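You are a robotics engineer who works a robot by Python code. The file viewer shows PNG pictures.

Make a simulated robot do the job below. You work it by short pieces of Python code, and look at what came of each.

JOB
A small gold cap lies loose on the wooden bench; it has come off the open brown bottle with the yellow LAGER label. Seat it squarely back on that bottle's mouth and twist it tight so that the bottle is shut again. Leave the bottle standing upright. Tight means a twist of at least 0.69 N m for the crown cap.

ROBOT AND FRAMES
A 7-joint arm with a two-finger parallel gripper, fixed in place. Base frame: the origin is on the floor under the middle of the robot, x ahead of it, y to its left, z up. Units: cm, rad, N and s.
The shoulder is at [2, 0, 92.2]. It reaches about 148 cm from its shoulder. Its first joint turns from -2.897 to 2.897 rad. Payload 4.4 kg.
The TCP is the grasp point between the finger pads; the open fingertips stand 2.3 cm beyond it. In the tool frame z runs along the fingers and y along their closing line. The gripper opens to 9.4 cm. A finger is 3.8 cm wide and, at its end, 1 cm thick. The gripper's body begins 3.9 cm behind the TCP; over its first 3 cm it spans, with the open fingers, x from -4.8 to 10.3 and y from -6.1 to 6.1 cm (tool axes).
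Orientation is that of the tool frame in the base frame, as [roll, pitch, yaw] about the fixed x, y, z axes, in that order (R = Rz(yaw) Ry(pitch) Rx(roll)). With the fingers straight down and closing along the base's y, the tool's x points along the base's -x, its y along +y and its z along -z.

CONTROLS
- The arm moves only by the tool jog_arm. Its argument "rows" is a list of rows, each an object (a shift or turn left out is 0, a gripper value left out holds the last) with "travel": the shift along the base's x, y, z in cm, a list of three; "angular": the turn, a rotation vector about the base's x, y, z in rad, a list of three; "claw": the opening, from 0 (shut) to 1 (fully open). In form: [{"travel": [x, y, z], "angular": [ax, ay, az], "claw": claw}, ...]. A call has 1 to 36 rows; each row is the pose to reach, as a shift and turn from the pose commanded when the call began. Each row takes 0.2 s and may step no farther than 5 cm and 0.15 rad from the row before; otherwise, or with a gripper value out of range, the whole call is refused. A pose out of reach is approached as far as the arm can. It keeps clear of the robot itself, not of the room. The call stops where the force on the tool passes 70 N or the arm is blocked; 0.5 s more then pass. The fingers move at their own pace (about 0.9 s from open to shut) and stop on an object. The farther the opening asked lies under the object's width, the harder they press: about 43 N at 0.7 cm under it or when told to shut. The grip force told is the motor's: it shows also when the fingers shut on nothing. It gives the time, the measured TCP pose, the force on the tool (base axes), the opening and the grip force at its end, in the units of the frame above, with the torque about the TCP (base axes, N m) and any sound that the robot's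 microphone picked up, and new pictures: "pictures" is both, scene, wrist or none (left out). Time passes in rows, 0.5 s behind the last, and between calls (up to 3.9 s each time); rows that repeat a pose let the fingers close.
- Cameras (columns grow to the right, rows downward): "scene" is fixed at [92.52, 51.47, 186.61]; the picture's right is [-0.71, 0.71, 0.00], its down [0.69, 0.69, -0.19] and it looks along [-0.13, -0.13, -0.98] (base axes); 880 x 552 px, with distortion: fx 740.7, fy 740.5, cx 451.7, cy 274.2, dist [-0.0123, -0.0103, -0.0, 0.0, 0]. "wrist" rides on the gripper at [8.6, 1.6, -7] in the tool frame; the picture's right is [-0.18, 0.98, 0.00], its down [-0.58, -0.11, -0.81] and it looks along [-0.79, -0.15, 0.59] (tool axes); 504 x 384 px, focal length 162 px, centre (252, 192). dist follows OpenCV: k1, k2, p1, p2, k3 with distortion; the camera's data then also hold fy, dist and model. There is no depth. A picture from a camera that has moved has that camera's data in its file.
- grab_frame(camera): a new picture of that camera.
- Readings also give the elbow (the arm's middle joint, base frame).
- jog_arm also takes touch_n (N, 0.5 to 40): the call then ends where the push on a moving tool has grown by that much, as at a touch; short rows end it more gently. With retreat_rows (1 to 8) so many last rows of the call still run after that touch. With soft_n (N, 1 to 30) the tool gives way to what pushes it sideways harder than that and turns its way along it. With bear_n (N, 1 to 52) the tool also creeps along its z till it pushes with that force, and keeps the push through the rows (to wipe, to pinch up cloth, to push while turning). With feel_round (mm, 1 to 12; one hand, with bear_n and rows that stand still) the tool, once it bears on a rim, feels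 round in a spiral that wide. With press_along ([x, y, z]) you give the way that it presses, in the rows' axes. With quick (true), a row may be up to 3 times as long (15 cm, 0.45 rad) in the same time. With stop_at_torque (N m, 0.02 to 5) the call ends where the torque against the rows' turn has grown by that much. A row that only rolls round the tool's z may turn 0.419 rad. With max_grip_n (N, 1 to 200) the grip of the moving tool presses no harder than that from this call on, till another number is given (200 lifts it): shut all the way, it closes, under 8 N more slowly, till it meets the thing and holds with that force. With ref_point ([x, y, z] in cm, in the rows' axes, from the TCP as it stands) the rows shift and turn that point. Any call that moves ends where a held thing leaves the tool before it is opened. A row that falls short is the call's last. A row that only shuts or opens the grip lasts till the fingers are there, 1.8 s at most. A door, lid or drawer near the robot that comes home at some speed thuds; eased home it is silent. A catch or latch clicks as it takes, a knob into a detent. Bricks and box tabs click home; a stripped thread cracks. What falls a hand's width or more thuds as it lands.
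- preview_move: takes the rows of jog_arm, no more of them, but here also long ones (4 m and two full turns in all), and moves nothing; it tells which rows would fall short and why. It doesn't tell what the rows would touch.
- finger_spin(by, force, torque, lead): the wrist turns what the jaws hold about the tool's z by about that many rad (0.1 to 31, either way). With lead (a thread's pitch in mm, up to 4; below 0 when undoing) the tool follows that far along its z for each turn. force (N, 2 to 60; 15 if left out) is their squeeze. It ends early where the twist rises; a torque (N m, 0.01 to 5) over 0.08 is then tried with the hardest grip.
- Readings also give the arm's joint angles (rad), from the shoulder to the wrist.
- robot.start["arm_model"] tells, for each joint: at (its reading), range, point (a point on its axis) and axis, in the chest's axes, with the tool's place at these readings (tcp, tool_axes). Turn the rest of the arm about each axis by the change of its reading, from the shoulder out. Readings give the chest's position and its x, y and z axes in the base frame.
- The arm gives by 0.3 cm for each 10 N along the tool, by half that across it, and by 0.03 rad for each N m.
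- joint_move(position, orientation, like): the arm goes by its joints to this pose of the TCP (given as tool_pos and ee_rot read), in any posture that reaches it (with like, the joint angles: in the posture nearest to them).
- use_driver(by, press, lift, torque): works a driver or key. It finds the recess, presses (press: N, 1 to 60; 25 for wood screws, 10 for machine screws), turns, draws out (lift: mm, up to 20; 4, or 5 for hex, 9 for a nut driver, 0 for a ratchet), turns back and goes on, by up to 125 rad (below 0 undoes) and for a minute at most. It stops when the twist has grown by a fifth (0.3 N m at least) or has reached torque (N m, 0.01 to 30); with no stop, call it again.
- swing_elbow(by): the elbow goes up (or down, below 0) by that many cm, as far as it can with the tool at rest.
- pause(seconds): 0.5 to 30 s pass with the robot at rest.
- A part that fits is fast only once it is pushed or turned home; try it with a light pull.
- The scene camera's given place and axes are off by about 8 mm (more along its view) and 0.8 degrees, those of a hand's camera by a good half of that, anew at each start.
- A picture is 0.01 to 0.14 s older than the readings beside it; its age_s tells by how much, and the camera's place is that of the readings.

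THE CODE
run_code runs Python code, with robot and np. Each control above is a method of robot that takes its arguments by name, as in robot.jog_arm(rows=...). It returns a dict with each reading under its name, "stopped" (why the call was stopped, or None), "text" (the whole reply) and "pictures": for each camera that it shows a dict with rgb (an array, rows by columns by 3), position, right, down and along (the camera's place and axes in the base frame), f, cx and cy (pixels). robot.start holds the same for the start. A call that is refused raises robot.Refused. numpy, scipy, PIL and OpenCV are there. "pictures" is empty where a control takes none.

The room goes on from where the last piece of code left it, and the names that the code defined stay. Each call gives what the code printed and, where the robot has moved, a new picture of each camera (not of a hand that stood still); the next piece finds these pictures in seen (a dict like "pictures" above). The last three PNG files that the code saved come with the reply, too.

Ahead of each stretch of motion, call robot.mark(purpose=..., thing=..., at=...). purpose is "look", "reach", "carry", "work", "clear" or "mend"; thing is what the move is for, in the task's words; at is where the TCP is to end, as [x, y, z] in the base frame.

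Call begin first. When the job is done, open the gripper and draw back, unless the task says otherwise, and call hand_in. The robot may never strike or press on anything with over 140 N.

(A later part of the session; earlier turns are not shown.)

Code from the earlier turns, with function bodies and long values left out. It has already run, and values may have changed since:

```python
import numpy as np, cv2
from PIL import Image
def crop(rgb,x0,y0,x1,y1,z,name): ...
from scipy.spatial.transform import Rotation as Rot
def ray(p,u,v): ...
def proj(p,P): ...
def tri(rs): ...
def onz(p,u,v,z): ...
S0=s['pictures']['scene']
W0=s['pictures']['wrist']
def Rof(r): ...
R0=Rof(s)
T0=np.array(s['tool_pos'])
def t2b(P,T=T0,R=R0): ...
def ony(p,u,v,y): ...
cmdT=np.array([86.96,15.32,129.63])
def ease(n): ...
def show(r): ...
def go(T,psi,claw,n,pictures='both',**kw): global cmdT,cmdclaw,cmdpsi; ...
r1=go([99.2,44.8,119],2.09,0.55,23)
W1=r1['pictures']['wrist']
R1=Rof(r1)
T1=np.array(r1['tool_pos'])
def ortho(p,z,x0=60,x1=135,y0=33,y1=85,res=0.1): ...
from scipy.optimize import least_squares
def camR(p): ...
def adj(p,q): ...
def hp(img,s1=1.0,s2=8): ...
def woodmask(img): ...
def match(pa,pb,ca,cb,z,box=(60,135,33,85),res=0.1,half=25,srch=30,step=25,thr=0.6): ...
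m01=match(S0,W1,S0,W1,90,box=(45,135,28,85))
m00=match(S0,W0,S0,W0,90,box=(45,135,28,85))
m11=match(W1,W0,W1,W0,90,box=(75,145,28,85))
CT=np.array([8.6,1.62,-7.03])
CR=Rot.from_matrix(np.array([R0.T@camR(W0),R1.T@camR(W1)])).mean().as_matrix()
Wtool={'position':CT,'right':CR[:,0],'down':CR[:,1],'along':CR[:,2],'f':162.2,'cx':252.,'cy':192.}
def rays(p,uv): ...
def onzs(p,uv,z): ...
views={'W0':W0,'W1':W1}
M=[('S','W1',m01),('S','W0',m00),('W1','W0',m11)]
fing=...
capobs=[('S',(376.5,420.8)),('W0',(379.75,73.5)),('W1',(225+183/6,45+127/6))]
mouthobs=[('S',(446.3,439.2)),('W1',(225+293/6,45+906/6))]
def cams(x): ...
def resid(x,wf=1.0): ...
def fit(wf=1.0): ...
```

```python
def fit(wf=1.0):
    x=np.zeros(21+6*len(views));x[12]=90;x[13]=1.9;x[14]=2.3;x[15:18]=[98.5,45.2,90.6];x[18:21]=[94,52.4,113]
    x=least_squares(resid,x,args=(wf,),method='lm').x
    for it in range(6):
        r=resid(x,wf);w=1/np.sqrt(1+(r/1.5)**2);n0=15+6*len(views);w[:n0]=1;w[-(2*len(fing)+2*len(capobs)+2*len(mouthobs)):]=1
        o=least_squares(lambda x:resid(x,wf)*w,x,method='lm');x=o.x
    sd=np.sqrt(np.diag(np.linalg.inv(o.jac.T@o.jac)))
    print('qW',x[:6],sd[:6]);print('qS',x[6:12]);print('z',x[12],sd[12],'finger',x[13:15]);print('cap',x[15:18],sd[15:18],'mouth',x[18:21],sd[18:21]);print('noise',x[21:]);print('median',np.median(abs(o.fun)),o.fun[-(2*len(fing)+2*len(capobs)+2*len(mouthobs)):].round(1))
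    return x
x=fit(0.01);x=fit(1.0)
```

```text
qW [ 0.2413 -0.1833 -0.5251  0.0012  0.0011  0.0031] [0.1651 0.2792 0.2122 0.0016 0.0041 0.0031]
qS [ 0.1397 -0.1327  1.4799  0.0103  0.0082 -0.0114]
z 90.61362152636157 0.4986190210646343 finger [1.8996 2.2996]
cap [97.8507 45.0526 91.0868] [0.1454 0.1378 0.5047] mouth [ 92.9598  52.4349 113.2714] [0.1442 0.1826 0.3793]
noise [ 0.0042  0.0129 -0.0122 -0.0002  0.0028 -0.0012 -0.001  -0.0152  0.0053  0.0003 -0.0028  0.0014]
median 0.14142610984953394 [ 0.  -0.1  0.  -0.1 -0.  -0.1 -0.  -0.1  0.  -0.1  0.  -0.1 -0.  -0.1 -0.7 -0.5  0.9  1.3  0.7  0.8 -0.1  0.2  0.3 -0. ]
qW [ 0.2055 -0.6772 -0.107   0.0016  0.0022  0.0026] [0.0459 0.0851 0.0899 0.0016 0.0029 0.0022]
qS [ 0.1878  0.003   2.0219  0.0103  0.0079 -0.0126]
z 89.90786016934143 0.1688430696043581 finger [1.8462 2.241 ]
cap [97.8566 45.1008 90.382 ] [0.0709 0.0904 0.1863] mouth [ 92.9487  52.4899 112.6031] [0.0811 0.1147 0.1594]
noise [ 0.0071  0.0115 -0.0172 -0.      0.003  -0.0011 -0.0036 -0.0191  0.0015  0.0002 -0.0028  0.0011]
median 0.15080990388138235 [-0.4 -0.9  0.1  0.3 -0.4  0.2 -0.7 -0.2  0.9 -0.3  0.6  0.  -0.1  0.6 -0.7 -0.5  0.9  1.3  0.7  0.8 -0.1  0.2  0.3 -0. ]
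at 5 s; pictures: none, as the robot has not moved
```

```python
c=cams(x);Sc=c['S']
ax=np.array([-np.sin(0.433),np.cos(0.433),0]);fw=np.array([np.cos(0.433),np.sin(0.433),0])
for nm,(a,b),zs in [('hub',(590,470),[136.7]),('hub low',(535,600),[133,136.7]),('rim',(648,300),[133,136.7]),('left',(85,480),[136.7,140]),('block low',(645,250),[133,135]),('block up',(600,305),[141]),('block left',(230,160),[141]),('box',(655,385),[126,129.4]),('box',(618,497),[126,129.4])]:
    for z in zs:
        P=onz(Sc,170+a/3,300+b/3,z)-T1
        print(nm,z,'side',round(P@ax,2),'fwd',round(P@fw,2))
d=x[18:21]-x[15:18];print('bottle side',d@ax,'fwd',d@fw)
for z in (100,102,104):
    print(z,np.linalg.norm(onz(Sc,340+475/6,380+345/6,z)-onz(Sc,340+805/6,380+345/6,z))/2,onz(Sc,340+640/6,380+346/6,z))
print('cap dia',np.linalg.norm(onz(Sc,340+143/6,380+245/6,90.1)-onz(Sc,340+297/6,380+245/6,90.1)))
print('mouth dia',np.linalg.norm(onz(c['W1'],225+241/6,45+906/6,112.6)-onz(c['W1'],225+345/6,45+904/6,112.6)))
```

```text
hub 136.7 side 5.14 fwd -0.03
hub low 133 side 4.75 fwd 3.3
hub low 136.7 side 5.06 fwd 2.8
rim 133 side 4.66 fwd -3.74
rim 136.7 side 4.97 fwd -3.73
left 136.7 side -4.66 fwd 3.92
left 140 side -3.72 fwd 3.4
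block low 133 side 4.17 fwd -4.77
block low 135 side 4.36 fwd -4.73
block up 141 side 4.49 fwd -3.31
block left 141 side -3.32 fwd -3.33
box 126 side 5.05 fwd -1.81
box 129.4 side 5.27 fwd -1.91
box 126 side 5.2 fwd 1.14
box 129.4 side 5.42 fwd 0.86
bottle side 8.766532188818653 fwd -1.3545938788681653
100 3.0703552433109267 [ 92.9401  52.5968 100.    ]
102 2.9977904363248538 [ 92.9207  52.567  102.    ]
104 2.9252256293387804 [ 92.9013  52.5372 104.    ]
cap dia 3.209749525130543
mouth dia 2.4067621621402826
at 5 s; pictures: none, as the robot has not moved
```

```python
r2=go([98.0,44.9,95.3],2.15,0.52,12)
W2=r2['pictures']['wrist'];S2=r2['pictures']['scene']
crop(W2['rgb'],190,95,320,215,8,'a.png')
crop(S2['rgb'],290,340,490,500,5,'b.png')
```

```text
{'stopped': None, 'time': 7.7, 'tool_pos': [98.07, 44.86, 95.27], 'ee_rot': [3.141, -0.001, -0.99], 'contact_force': [0.4, 0.1, -0.6], 'ft_torque': [0.02, 0.0, -0.03], 'opening': 5.0, 'gripper_force': 0.1, 'joint angles': [-0.436, 0.618, 0.251, 1.19, -0.002, 1.082, -1.714], 'elbow': [46.09, 20.79, 137.97], "joints allow a turn about the tool's z of": [4.712, -1.222]}
at 8 s; pictures: scene, wrist, a.png, b.png
```

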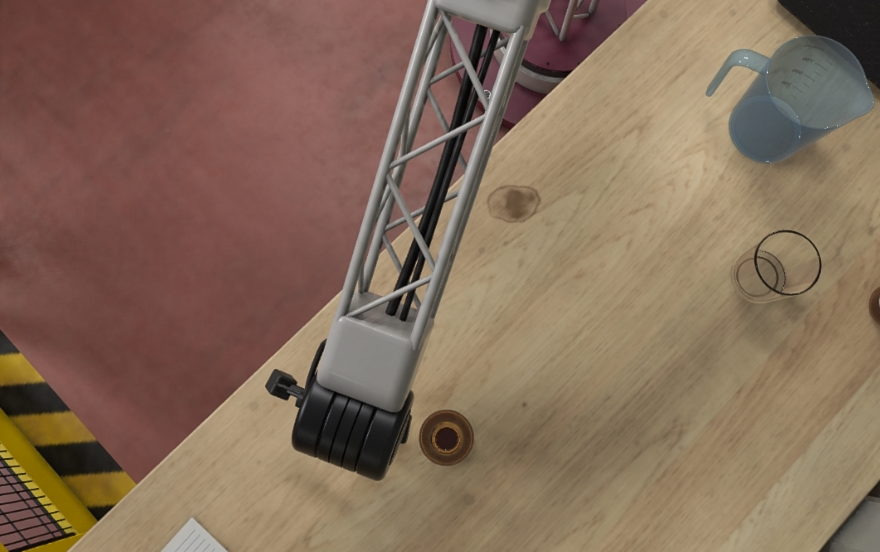

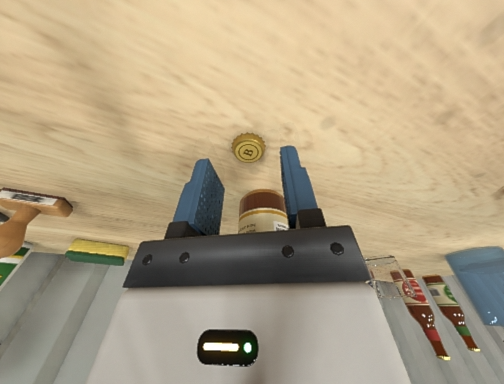

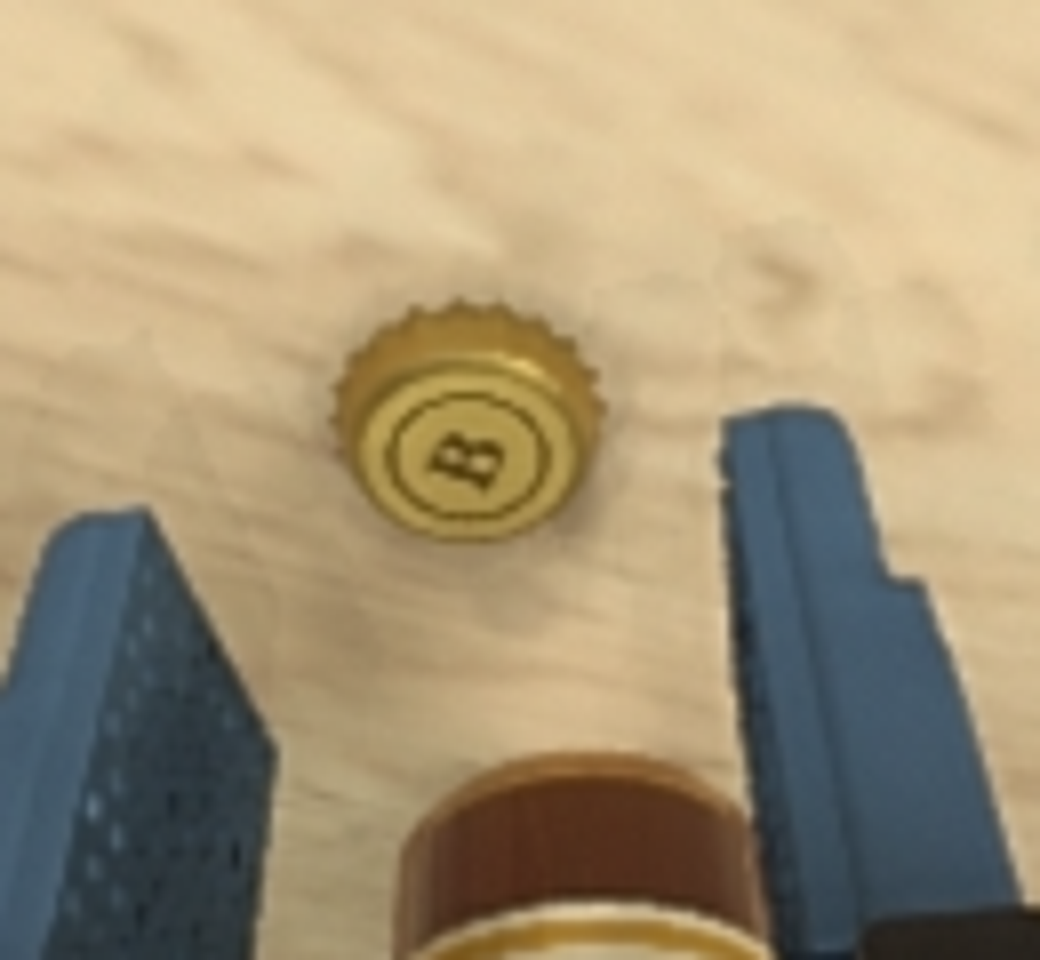

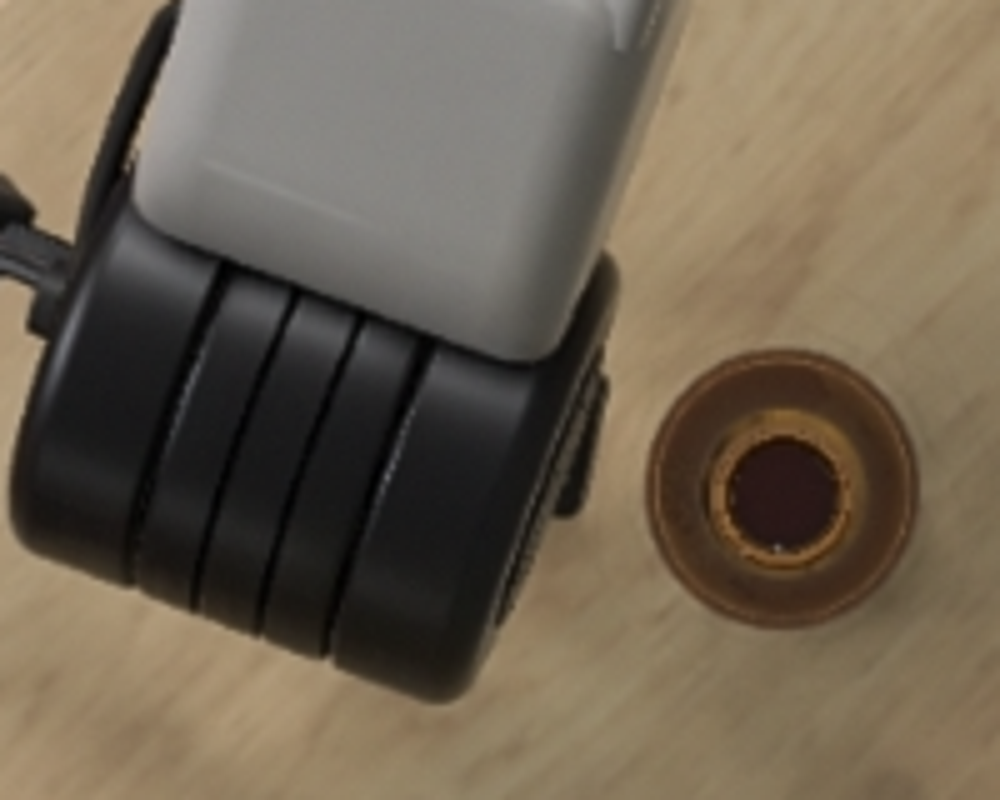

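```python
views['W2']=W2
W2c=adj(W2,x[:6])
def ringfit(cam,z,c0,r0,dr,dark=True,ang=np.arange(0,360,10),edge=0):
    g=cv2.cvtColor(cam['rgb'],cv2.COLOR_RGB2GRAY).astype(np.float32);c0=np.array(c0[:2],float)
    for it in range(3):
        pts=[]
        for a in np.radians(ang):
            rr=np.linspace(r0-dr,r0+dr,41);P=np.stack([c0[0]+rr*np.cos(a),c0[1]+rr*np.sin(a),np.full(41,z)],1)
            uv=(proj(cam,P)-0.5).astype(np.float32)
            from scipy.ndimage import map_coordinates
            v=map_coordinates(g,[uv[:,1],uv[:,0]],order=3)
            pts.append(P[np.argmin(v),:2])
        pts=np.array(pts)
        o=least_squares(lambda q:np.linalg.norm(pts-q[:2],axis=1)-q[2],[*c0,r0],loss='soft_l1',f_scale=0.02)
        c0=o.x[:2];r0=o.x[2]
    return np.array([*c0,z]),r0,np.std(o.fun)
P=onz(W2c,190+467.5/8,95+459/8,90.45);print(P)
Pc,rr,e=ringfit(W2c,90.45,P,0.97,0.2);print(Pc,rr,e);uv2=proj(W2c,Pc)[0]
Pc1,rr1,e=ringfit(c['W1'],90.45,x[15:18],0.97,0.25);print(Pc1,rr1,e);uv1=proj(c['W1'],Pc1)[0]
Pc0,rr0,e=ringfit(c['S'],90.45,x[15:18],0.97,0.25);print(Pc0,rr0,e);uv0=proj(c['S'],Pc0)[0]
capobs=[('S',uv0),('W0',(379.75,73.5)),('W1',uv1),('W2',uv2)]
m21=match(W2,W1,W2c,c['W1'],x[12],box=(75,125,30,65),srch=8,step=20);m20=match(S0,W2,c['S'],W2c,x[12],box=(75,125,30,65),srch=8,step=20)
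print(len(m21),len(m20))
M=[('S','W1',m01),('S','W0',m00),('W1','W0',m11),('W2','W1',m21),('W2','S',[(e[1],e[0]) for e in m20])]
fing+= [((1,-1,4.9),(190+147/8,95+507/8)),((-1,-1,4.9),(190+278/8,95+748/8)),((1,1,4.9),(190+723/8,95+417/8))]
x=fit(0.01);x=fit(1.0)
```

```text
[97.8463 45.1223 90.45  ]
[97.8325 45.1345 90.45  ] 0.8526498248575697 0.010266814920124174
[97.8702 45.1842 90.45  ] 0.8373928896235325 0.019802224234830523
[97.8874 45.1542 90.45  ] 0.8480018292186409 0.012289972289930362
51 36
qW [ 0.1483 -0.219  -0.5162  0.0016  0.0015  0.0032] [0.0613 0.2713 0.2102 0.0013 0.0041 0.003 ]
qS [ 0.1142 -0.0443  1.2709  0.0111  0.0086 -0.0105]
z 90.42425799564796 0.3373172882992205 finger [1.8994 2.2995]
cap [97.9071 45.1155 91.0272] [0.084  0.0933 0.3415] mouth [ 93.0117  52.4804 113.177 ] [0.1161 0.1075 0.3418]
noise [ 0.0035  0.0165 -0.0141 -0.0003  0.0019 -0.0006  0.0222 -0.0316 -0.0049  0.0005 -0.0034  0.0022 -0.0237  0.0124  0.0123 -0.0001  0.0016 -0.0014]
median 0.14575681511189514 [ 0.  -0.1  0.  -0.  -0.  -0.1 -0.  -0.1  0.  -0.1  0.  -0.  -0.  -0.1  0.  -0.1  0.  -0.  -0.  -0.1  0.3 -0.2  2.2  1.7  0.3 -0.1  0.3 -0.8 -0.
  0.2  0.3 -0. ]
qW [ 0.1772 -0.6721 -0.0577  0.002   0.0046  0.001 ] [0.036  0.0829 0.0846 0.0013 0.0025 0.002 ]
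qS [ 0.2052  0.0402  1.9814  0.0111  0.0079 -0.0143]
z 89.81404907815134 0.12175140365907774 finger [1.8382 2.2401]
cap [97.8227 45.1729 90.4181] [0.0497 0.0666 0.1332] mouth [ 92.9055  52.5114 112.5442] [0.0759 0.0956 0.1449]
noise [-0.003   0.0071 -0.0233  0.0003  0.0019 -0.0008  0.0155 -0.0382  0.0032  0.0003 -0.0035  0.0021 -0.0313  0.0207  0.0009 -0.0003  0.0015 -0.0015]
median 0.15567197640495284 [-0.7 -1.  -0.2  0.2 -0.   0.2 -0.6 -0.2  0.8 -0.4  0.4 -0.1  0.1  0.6  1.3 -0.3  1.   0.5 -1.   0.6  0.3 -0.2  2.1  1.7  0.3 -0.1  0.2 -0.8 -0.
  0.2  0.3 -0. ]
at 8 s; pictures: none, as the robot has not moved
```

```python
c=cams(x);Wt=adj(Wtool,x[:6])
def toolpose(cw):
    R=camR(cw)@camR(Wt).T;return cw['position']-R@Wt['position'],R
Tt,Rt=toolpose(c['W2']);print(Tt,Rot.from_matrix(Rt).as_euler('xyz'),(x[15:18]-Tt)@Rt)
tgt=cmdT+np.array([*(x[15:17]-Tt[:2]),0]);tgt[2]=92.15;print(tgt)
d=tgt-cmdT
rows=[{'travel':[d[0]*a,d[1]*a,d[2]*b],'claw':0.52+(0.46-0.52)*b} for a,b in [(.3,.14),(.6,.3),(.85,.46),(1,.62),(1,.76),(1,.87),(1,.95),(1,1)]]
r3=robot.jog_arm(rows=rows,touch_n=3,pictures='both');show(r3);cmdT=tgt;cmdclaw=0.46
W3=r3['pictures']['wrist'];crop(W3['rgb'],190,115,320,235,8,'a.png')
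```

```text
[97.9185 44.8389 95.3223] [-3.1401 -0.0007 -0.9885] [-0.3352 -0.0964  4.9041]
[97.9042 45.234  92.15  ]
{'stopped': "stopped in row 8: the force on the tool changed by as much as was asked; the commanded pose now lies on the row's line, as far along as the tool got", 'time': 10.0, 'tool_pos': [97.98, 45.2, 92.27], 'ee_rot': [-3.141, 0.001, -0.988], 'contact_force': [0.3, -0.4, 5.9], 'ft_torque': [-0.21, 0.06, -0.02], 'opening': 4.39, 'gripper_force': 0.1, 'joint angles': [-0.44, 0.632, 0.265, 1.194, 0.0, 1.051, -1.714], 'elbow': [46.77, 21.16, 136.89], "joints allow a turn about the tool's z of": [4.712, -1.222], 'stopped in row 8': "the force on the tool changed by as much as was asked; the commanded pose now lies on the row's line, as far along as the tool got"}
at 10 s; pictures: scene, wrist, a.png
```

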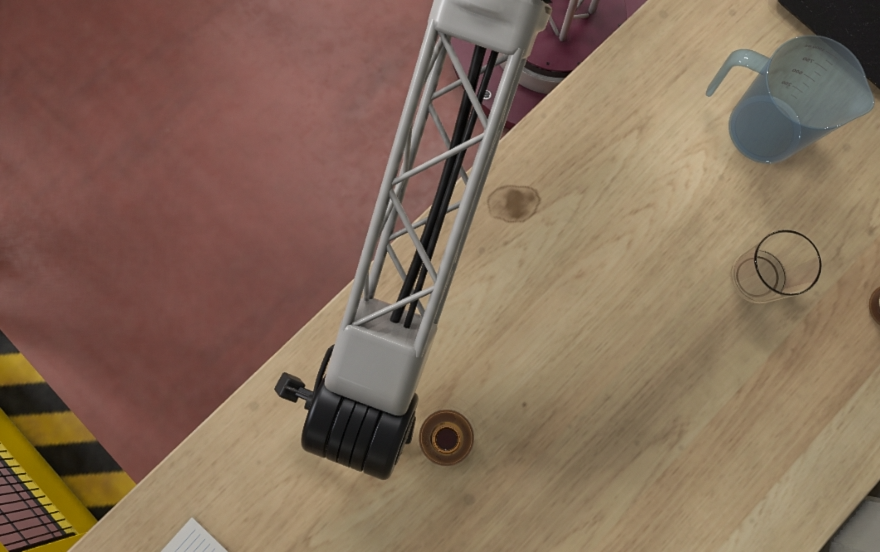

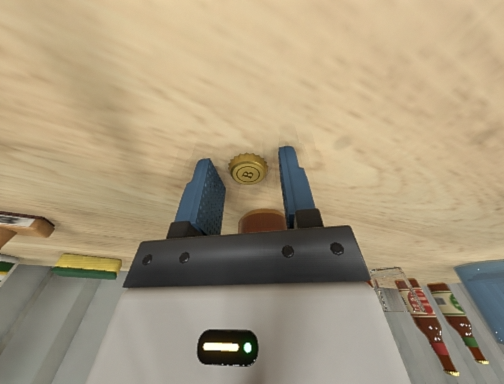

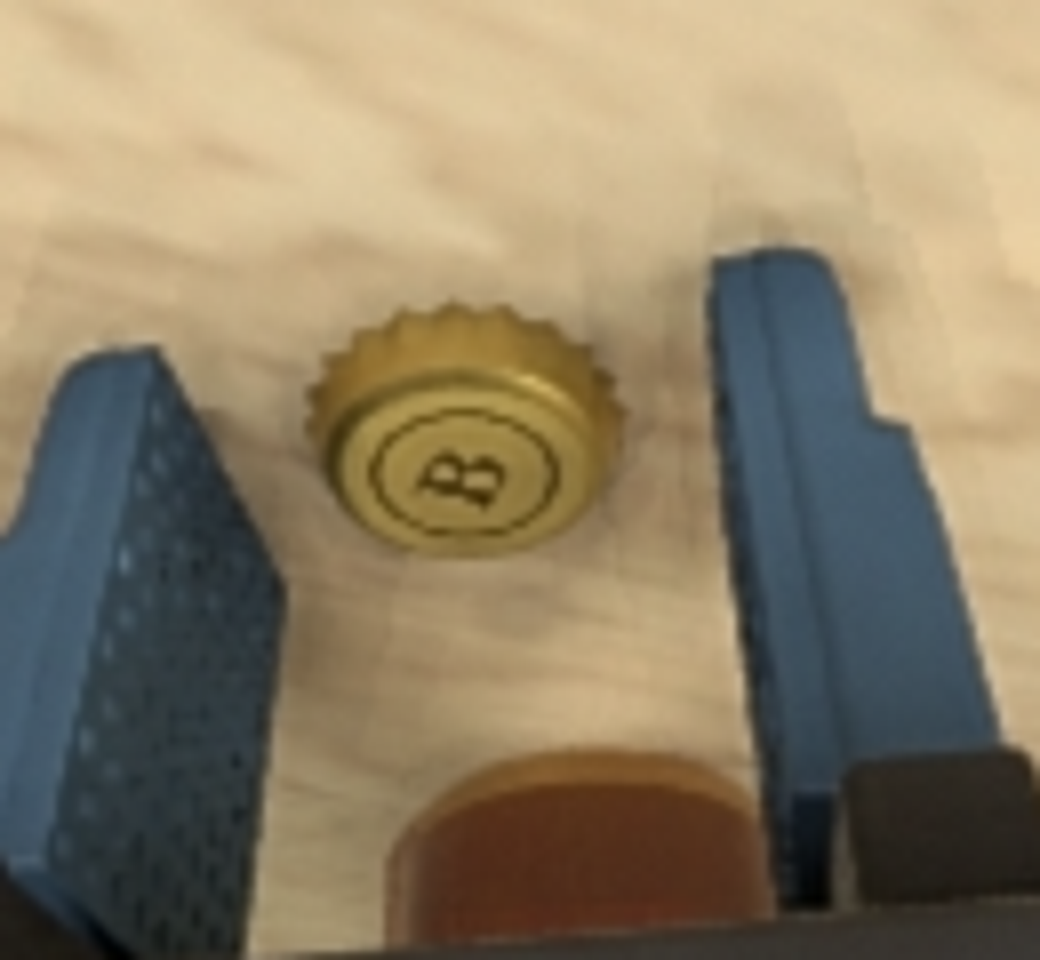

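```python
def tcam(p):
    o=dict(Wt);o['rgb']=p['rgb'];return o
W3t=tcam(W3)
for z in (1.6,1.65,1.7):
    P=onz(W3t,190+464/8,115+476/8,z);print(ringfit(W3t,z,P,0.85,0.18))
Tt,Rt=toolpose(adj(W3,x[:6]));print(Tt,Rot.from_matrix(Rt).as_euler('xyz'))
for uv in [(160,345),(287,588),(712,260)]: print(onz(W3t,190+uv[0]/8,115+uv[1]/8,2.24))
teeth=[(305,430),(306,392),(325,356),(358,325),(402,307),(452,300),(502,305),(550,320),(590,345),(617,378),(626,412)]
Pt=onzs(W3t,[(190+a/8,115+b/8) for a,b in teeth],2.24)
o=least_squares(lambda q:np.linalg.norm(Pt[:,:2]-q[:2],axis=1)-q[2],[0,0,1.6]);print(o.x,o.fun)
```

```text
(array([0.314 , 0.0216, 1.6   ]), np.float64(0.825318999584452), np.float64(0.01263161976769965))
(array([0.2606, 0.0104, 1.65  ]), np.float64(0.8303381101777481), np.float64(0.01255266055208787))
(array([ 0.2067, -0.0009,  1.7   ]), np.float64(0.8359314920167673), np.float64(0.012552660113578239))
[97.8531 45.2052 92.3868] [ 3.1414  0.0008 -0.9877]
[ 1.8263 -2.4323  2.24  ]
[-1.7694 -2.4153  2.24  ]
[1.8582 2.4252 2.24  ]
[0.3293 0.0149 1.5261] [-0.0059 -0.0044 -0.0049  0.0187  0.0117  0.0018 -0.0146 -0.0132 -0.0037  0.0081  0.0064]
at 10 s; pictures: none, as the robot has not moved
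```

```python
views['W3']=W3
W3c=adj(W3,x[:6])
P=onz(W3c,190+464/8,115+476/8,90.45);Pc,rr,e=ringfit(W3c,90.45,P,0.85,0.18);uv3=proj(W3c,Pc)[0];print(Pc,rr)
capobs=[('S',uv0),('W1',uv1),('W2',uv2),('W3',uv3)]
m32=match(W3,W2,W3c,c['W2'],x[12],box=(80,120,30,60),srch=8,step=20);m30=match(W3,S0,W3c,c['S'],x[12],box=(80,120,30,60),srch=8,step=20)
print(len(m32),len(m30));M+=[('W3','W2',m32),('W3','S',m30)]
fing=fing[:7]
sigp=0.07;touchw=1.0
def resid(x,wf=1.0):
    c=cams(x);z=x[12];w=adj(Wtool,x[:6])
    Rr=camR(c['W3'])@camR(w).T;Tz=(c['W3']['position']-Rr@w['position'])[2]
    r=[x[:3]/0.35,x[3:6]/0.006,x[6:9]/np.array([.6,.6,1.0]),x[9:12]/0.01,[(x[13]-1.9)/0.15,(x[14]-2.3)/0.05,touchw*(Tz-2.3-z)/0.03]]
    for i in range(len(views)): r+= [x[21+6*i:24+6*i]/sigp,x[24+6*i:27+6*i]/0.003]
    for a,b,m in M:
        if not m: continue
        ua=np.array([e[0] for e in m]);ub=np.array([e[1] for e in m])
        r.append((proj(c[b],onzs(c[a],ua,z))-ub).ravel()/0.4)
    for (sx,sy,o),uv in fing: r.append(wf*(proj(w,[sx*x[13],sy*o/2,x[14]])[0]-uv)/1.0)
    for k,uv in capobs: r.append((proj(c[k],x[15:18])[0]-uv)/0.2)
    for k,uv in mouthobs: r.append((proj(c[k],x[18:21])[0]-uv)/0.4)
    return np.concatenate(r)
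for touchw,wf in [(0.01,1),(1,0.01),(1,1)]:
    x=fit(wf);c=cams(x);Wt=adj(Wtool,x[:6]);Tt,Rt=toolpose(c['W3']);print('==> T',Tt,'cap in tool',(x[15:18]-Tt)@Rt,'bench',Tt[2]-x[12]);print()
```

```text
[97.8718 45.2767 90.45  ] 0.860440313217094
17 14
qW [ 0.2038 -0.7095 -0.0718  0.0018  0.002   0.0023] [0.0424 0.0553 0.0785 0.0017 0.0029 0.0023]
qS [ 0.2804 -0.0649  2.1278  0.0093  0.0069 -0.0107]
z 89.84232479294724 0.09989993419748736 finger [1.8441 2.2842]
cap [97.897  45.1354 90.5019] [0.0543 0.0723 0.1024] mouth [ 92.9446  52.4798 112.5147] [0.0863 0.1002 0.126 ]
noise [ 0.0047  0.0208 -0.0426  0.0001  0.002  -0.0005  0.0322 -0.0662 -0.0112 -0.0001 -0.0044  0.0022 -0.0877  0.0458 -0.0186  0.      0.0023 -0.0009
  0.0324 -0.0177  0.0325  0.0003  0.0003 -0.001 ]
median 0.17906754604821706 [-0.4 -0.9  0.1  0.3 -0.2  0.2 -0.6 -0.2  0.9 -0.3  0.7  0.  -0.   0.6 -0.1  0.  -0.1  0.2  0.2  0.1 -0.1 -0.1 -0.1  0.3  0.5 -0.1]
==> T [97.8157 45.2042 92.3505] cap in tool [ 0.1029 -0.0292  1.8487] bench 2.508213035924328

qW [ 0.1719 -0.5603 -0.2431  0.0017  0.001   0.0028] [0.0757 0.0729 0.0914 0.0017 0.0041 0.0032]
qS [ 0.2475 -0.0955  1.8307  0.0093  0.0071 -0.0096]
z 90.04086336217239 0.06130207528436115 finger [1.8998 2.3   ]
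cap [97.9455 45.1139 90.7013] [0.0941 0.1037 0.0662] mouth [ 92.9942  52.4725 112.7361] [0.1244 0.115  0.1116]
noise [ 0.0115  0.0357 -0.0317 -0.0005  0.002  -0.0002  0.038  -0.0541 -0.0195 -0.0001 -0.0044  0.0024 -0.0809  0.0388 -0.0117  0.0001  0.0023 -0.0007
  0.0384 -0.0261  0.0414  0.0005  0.0003 -0.0008]
median 0.17284804105129384 [ 0.  -0.   0.  -0.  -0.  -0.  -0.  -0.   0.  -0.   0.  -0.   0.  -0.  -0.2  0.  -0.1  0.2  0.2  0.1 -0.  -0.1 -0.1  0.3  0.5 -0.1]
==> T [97.8091 45.2025 92.3371] cap in tool [ 0.1496 -0.0647  1.6357] bench 2.296235085234102

qW [ 0.2289 -0.617  -0.2248  0.0017  0.0002  0.0034] [0.0414 0.0401 0.0481 0.0017 0.0028 0.0023]
qS [ 0.2567 -0.08    2.0796  0.0095  0.0067 -0.0084]
z 90.0417605423668 0.057819951121865616 finger [1.8508 2.2171]
cap [97.9184 45.0582 90.6986] [0.0536 0.0654 0.0634] mouth [ 92.9824  52.4148 112.6725] [0.0848 0.0967 0.1082]
noise [ 0.0046  0.023  -0.0187 -0.0003  0.0016 -0.0006  0.0393 -0.0756  0.0038  0.0001 -0.0045  0.0024 -0.0823  0.059  -0.0246  0.      0.0023 -0.0006
  0.0373 -0.005   0.0255  0.0001  0.0003 -0.0007]
median 0.18095519453190242 [ 0.2 -1.1  0.6 -0.  -1.  -0.  -1.1 -0.6  1.2 -0.5  0.9 -0.3 -0.5  0.4 -0.1  0.  -0.1  0.2  0.2  0.  -0.1 -0.1 -0.1  0.3  0.5 -0.1]
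==> T [97.8092 45.2054 92.3672] cap in tool [ 0.1842 -0.0097  1.6685] bench 2.3254365327527324
at 10 s; pictures: none, as the robot has not moved
```

```python
d=[0.083,-0.125,0.13]
r4=robot.jog_arm(rows=[{'travel':d,'claw':0.40},{'travel':d,'claw':0.0}],pictures='wrist');show(r4);cmdclaw=0
W4=r4['pictures']['wrist'];crop(W4['rgb'],190,115,320,235,8,'a.png')
```

```text
{'stopped': None, 'time': 10.8, 'tool_pos': [97.98, 45.17, 92.51], 'ee_rot': [-3.141, 0.001, -0.988], 'contact_force': [0.5, 0.1, -0.2], 'ft_torque': [0.01, -0.02, 0.01], 'opening': 2.95, 'gripper_force': 43.1, 'joint angles': [-0.44, 0.632, 0.264, 1.192, 0.0, 1.052, -1.714], 'elbow': [46.78, 20.86, 136.77], "joints allow a turn about the tool's z of": [4.712, -1.222]}
at 11 s; pictures: scene, wrist, a.png
```

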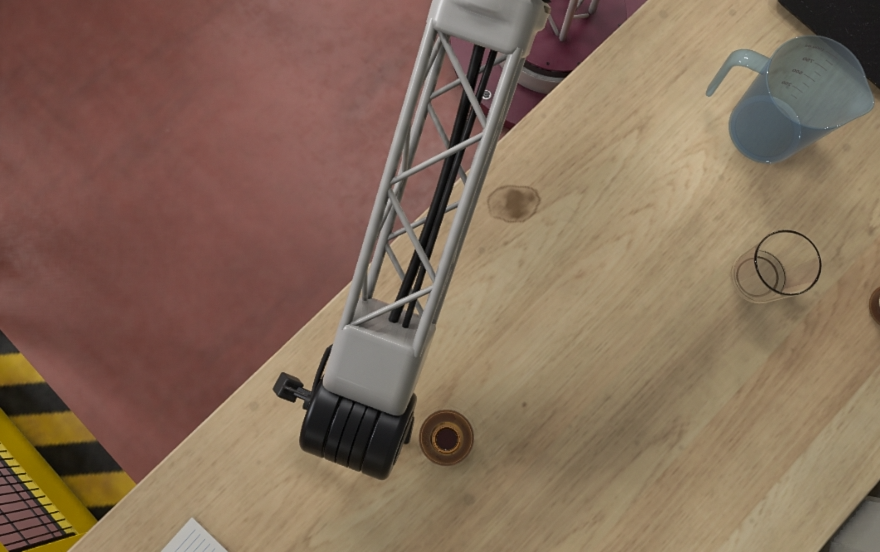

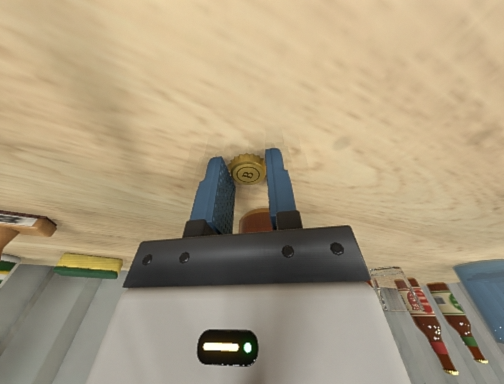

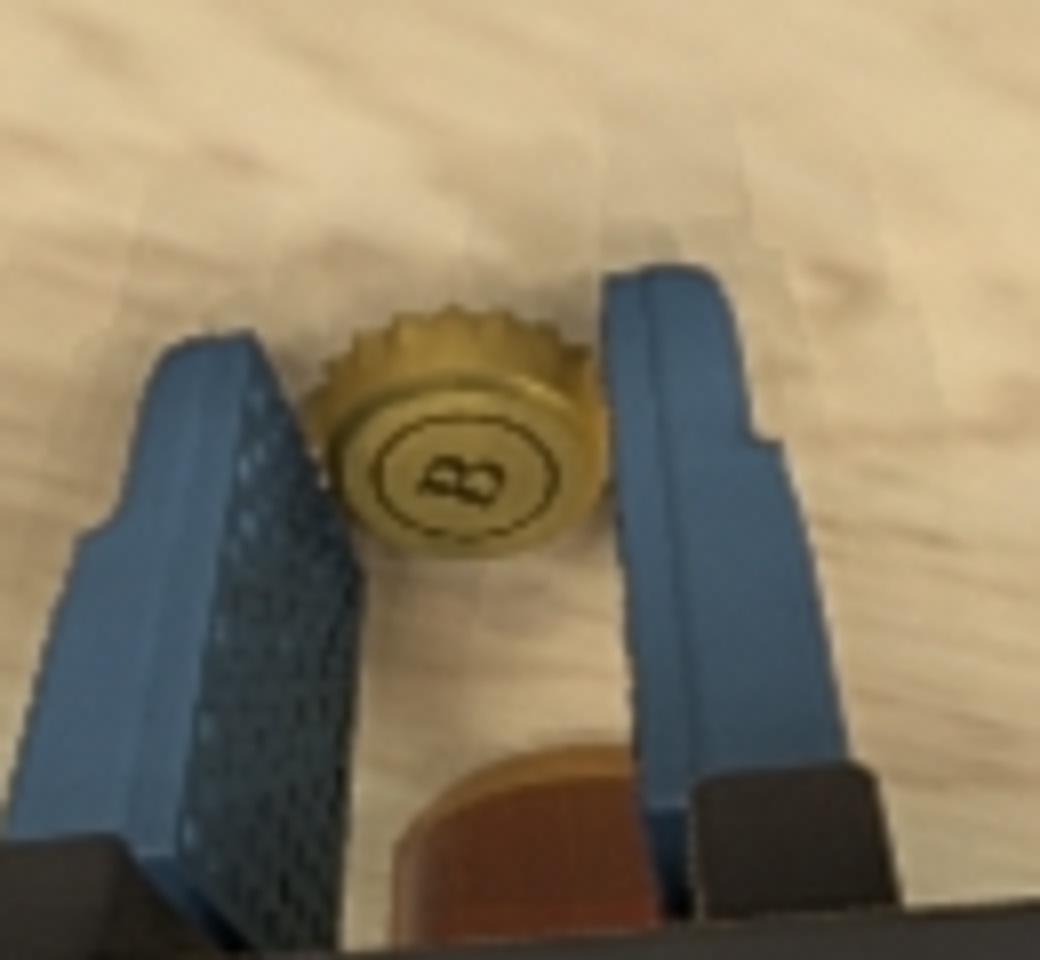

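```python
cmdT=np.array([97.99,45.11,92.42]);cmdpsi=2.15
tgt=np.array([92.97,52.45,118.1]);psi=3.38
P=[cmdT,np.array([98.1,44.9,112]),np.array([98.6,44.2,121.5]),tgt]
n=19;rows=[];prev=0
def sm(t): t=np.clip(t,0,1);return t*t*(3-2*t)
tt=np.linspace(0,1,400);B=np.array([(1-t)**3*P[0]+3*(1-t)**2*t*P[1]+3*(1-t)*t*t*P[2]+t**3*P[3] for t in tt])
L=np.r_[0,np.cumsum(np.linalg.norm(np.diff(B,axis=0),axis=1))]
for i,e in enumerate(ease(n)):
    p=np.array([np.interp(e*L[-1],L,B[:,k]) for k in range(3)])
    a=(psi-cmdpsi)*sm(((i+1)-5.5)/(n-5.5))
    rows.append({'travel':(p-cmdT).tolist(),'angular':[0,0,float(a)]})
    print(p.round(1),round(a,2),round(a-prev,3),round(np.linalg.norm(p[:2]-tgt[:2]),1));prev=a
print(robot.preview_move(rows=rows)['text'])
```

```text
[98.  45.1 92.6] 0.0 0.0 8.9
[98.  45.1 93.3] 0.0 0.0 8.9
[98.  45.1 94.4] 0.0 0.0 8.9
[98.  45.1 95.9] 0.0 0.0 8.9
[98.  45.  97.7] 0.0 0.0 9.0
[98.  45.  99.8] 0.0 0.005 9.0
[ 98.   45.  102.2] 0.04 0.037 9.0
[ 98.   45.  104.7] 0.11 0.069 9.0
[ 98.   45.  107.4] 0.21 0.094 9.0
[ 97.9  45.2 110.1] 0.32 0.114 8.8
[ 97.8  45.4 112.7] 0.45 0.127 8.5
[ 97.4  45.9 115.2] 0.58 0.135 7.9
[ 96.8  46.8 117.3] 0.72 0.136 6.8
[ 95.9  48.2 118.5] 0.85 0.132 5.1
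[ 94.9  49.7 118.8] 0.97 0.121 3.4
[ 94.   50.9 118.6] 1.07 0.105 1.9
[ 93.4  51.8 118.4] 1.16 0.082 0.8
[ 93.1  52.3 118.2] 1.21 0.054 0.2
[ 93.   52.4 118.1] 1.23 0.019 0.0
every row is in reach
at 11 s; pictures: scene, wrist
```

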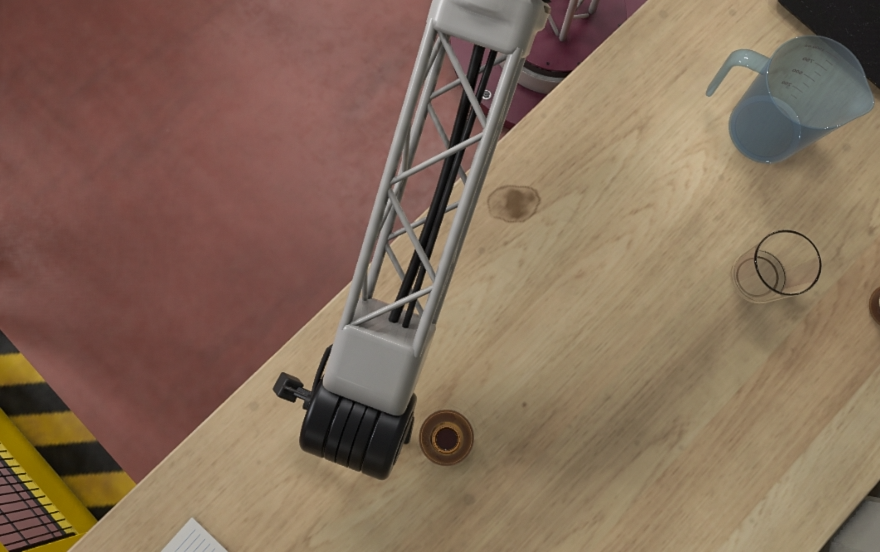

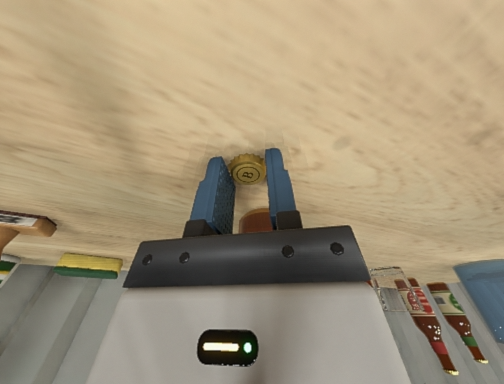

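```python
robot.mark(purpose='carry',thing='gold cap',at=[92.97,52.45,114.5])
r5=robot.jog_arm(rows=rows,pictures='both');show(r5);cmdT=tgt.copy();cmdpsi=psi
W5=r5['pictures']['wrist'];crop(W5['rgb'],190,85,310,205,8,'a.png')
```

```text
{'stopped': None, 'time': 14.9, 'tool_pos': [92.93, 52.42, 118.05], 'ee_rot': [-3.14, -0.001, 0.241], 'contact_force': [0.2, -0.5, 0.4], 'ft_torque': [-0.01, 0.0, 0.0], 'opening': 2.95, 'gripper_force': 42.5, 'joint angles': [-0.522, 0.546, 0.147, 1.089, 0.002, 1.36, -2.861], 'elbow': [39.11, 21.5, 143.86], "joints allow a turn about the tool's z of": [5.76, 0.0]}
at 15 s; pictures: scene, wrist, a.png
```

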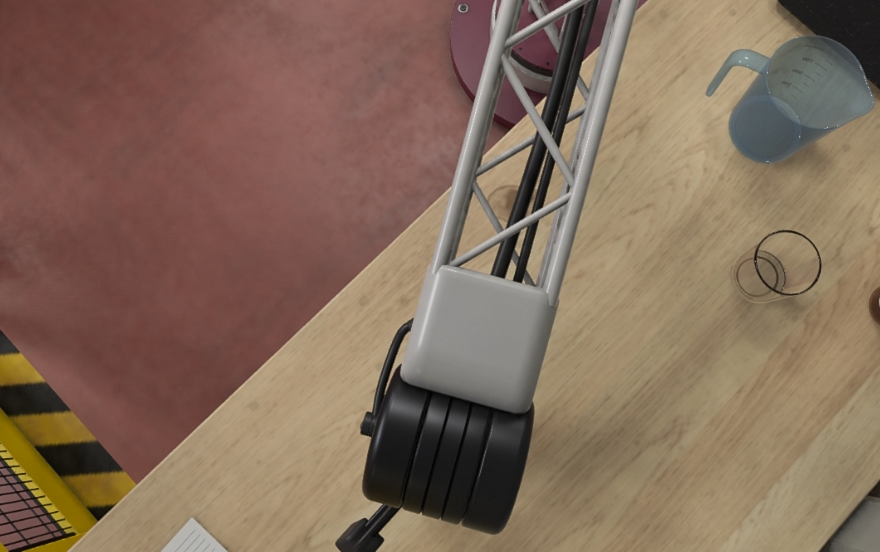

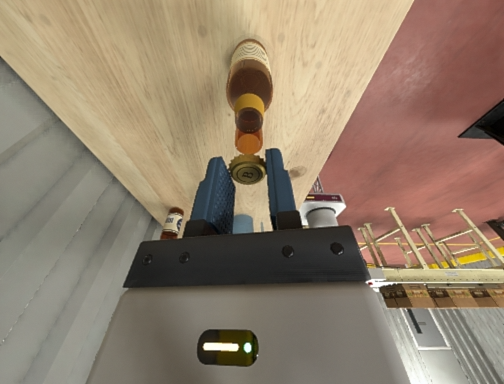

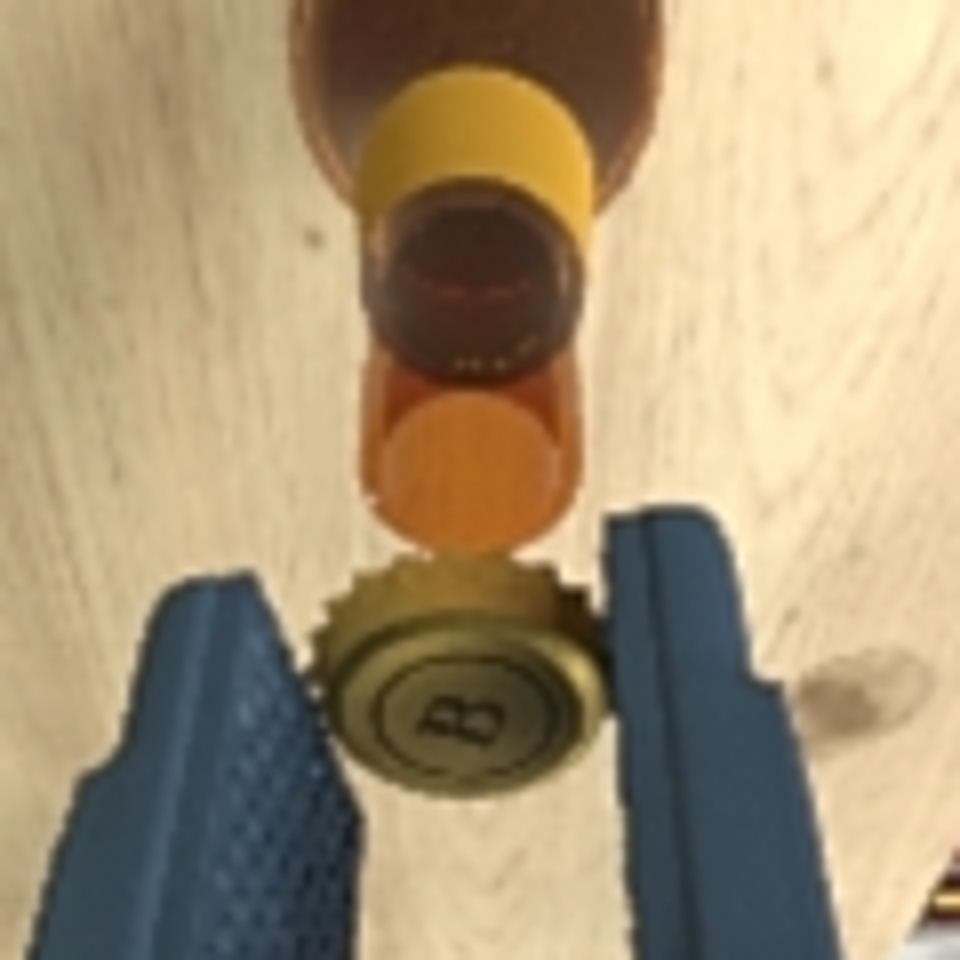

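```python
views['W5']=W5;W5c=adj(W5,x[:6])
m50=match(W5,S0,W5c,c['S'],x[12],box=(55,125,30,80),srch=8,step=25);m51=match(W5,W1,W5c,c['W1'],x[12],box=(55,125,30,80),srch=8,step=25)
print(len(m50),len(m51));M+=[('W5','S',m50),('W5','W1',m51)]
crop(W5['rgb'],230,120,270,160,24,'a.png')
crop(W1['rgb'],255,175,295,210,24,'b.png')
crop(S0['rgb'],426,418,466,458,24,'c.png')
```

```text
114 39
at 15 s; pictures: a.png, b.png, c.png
```

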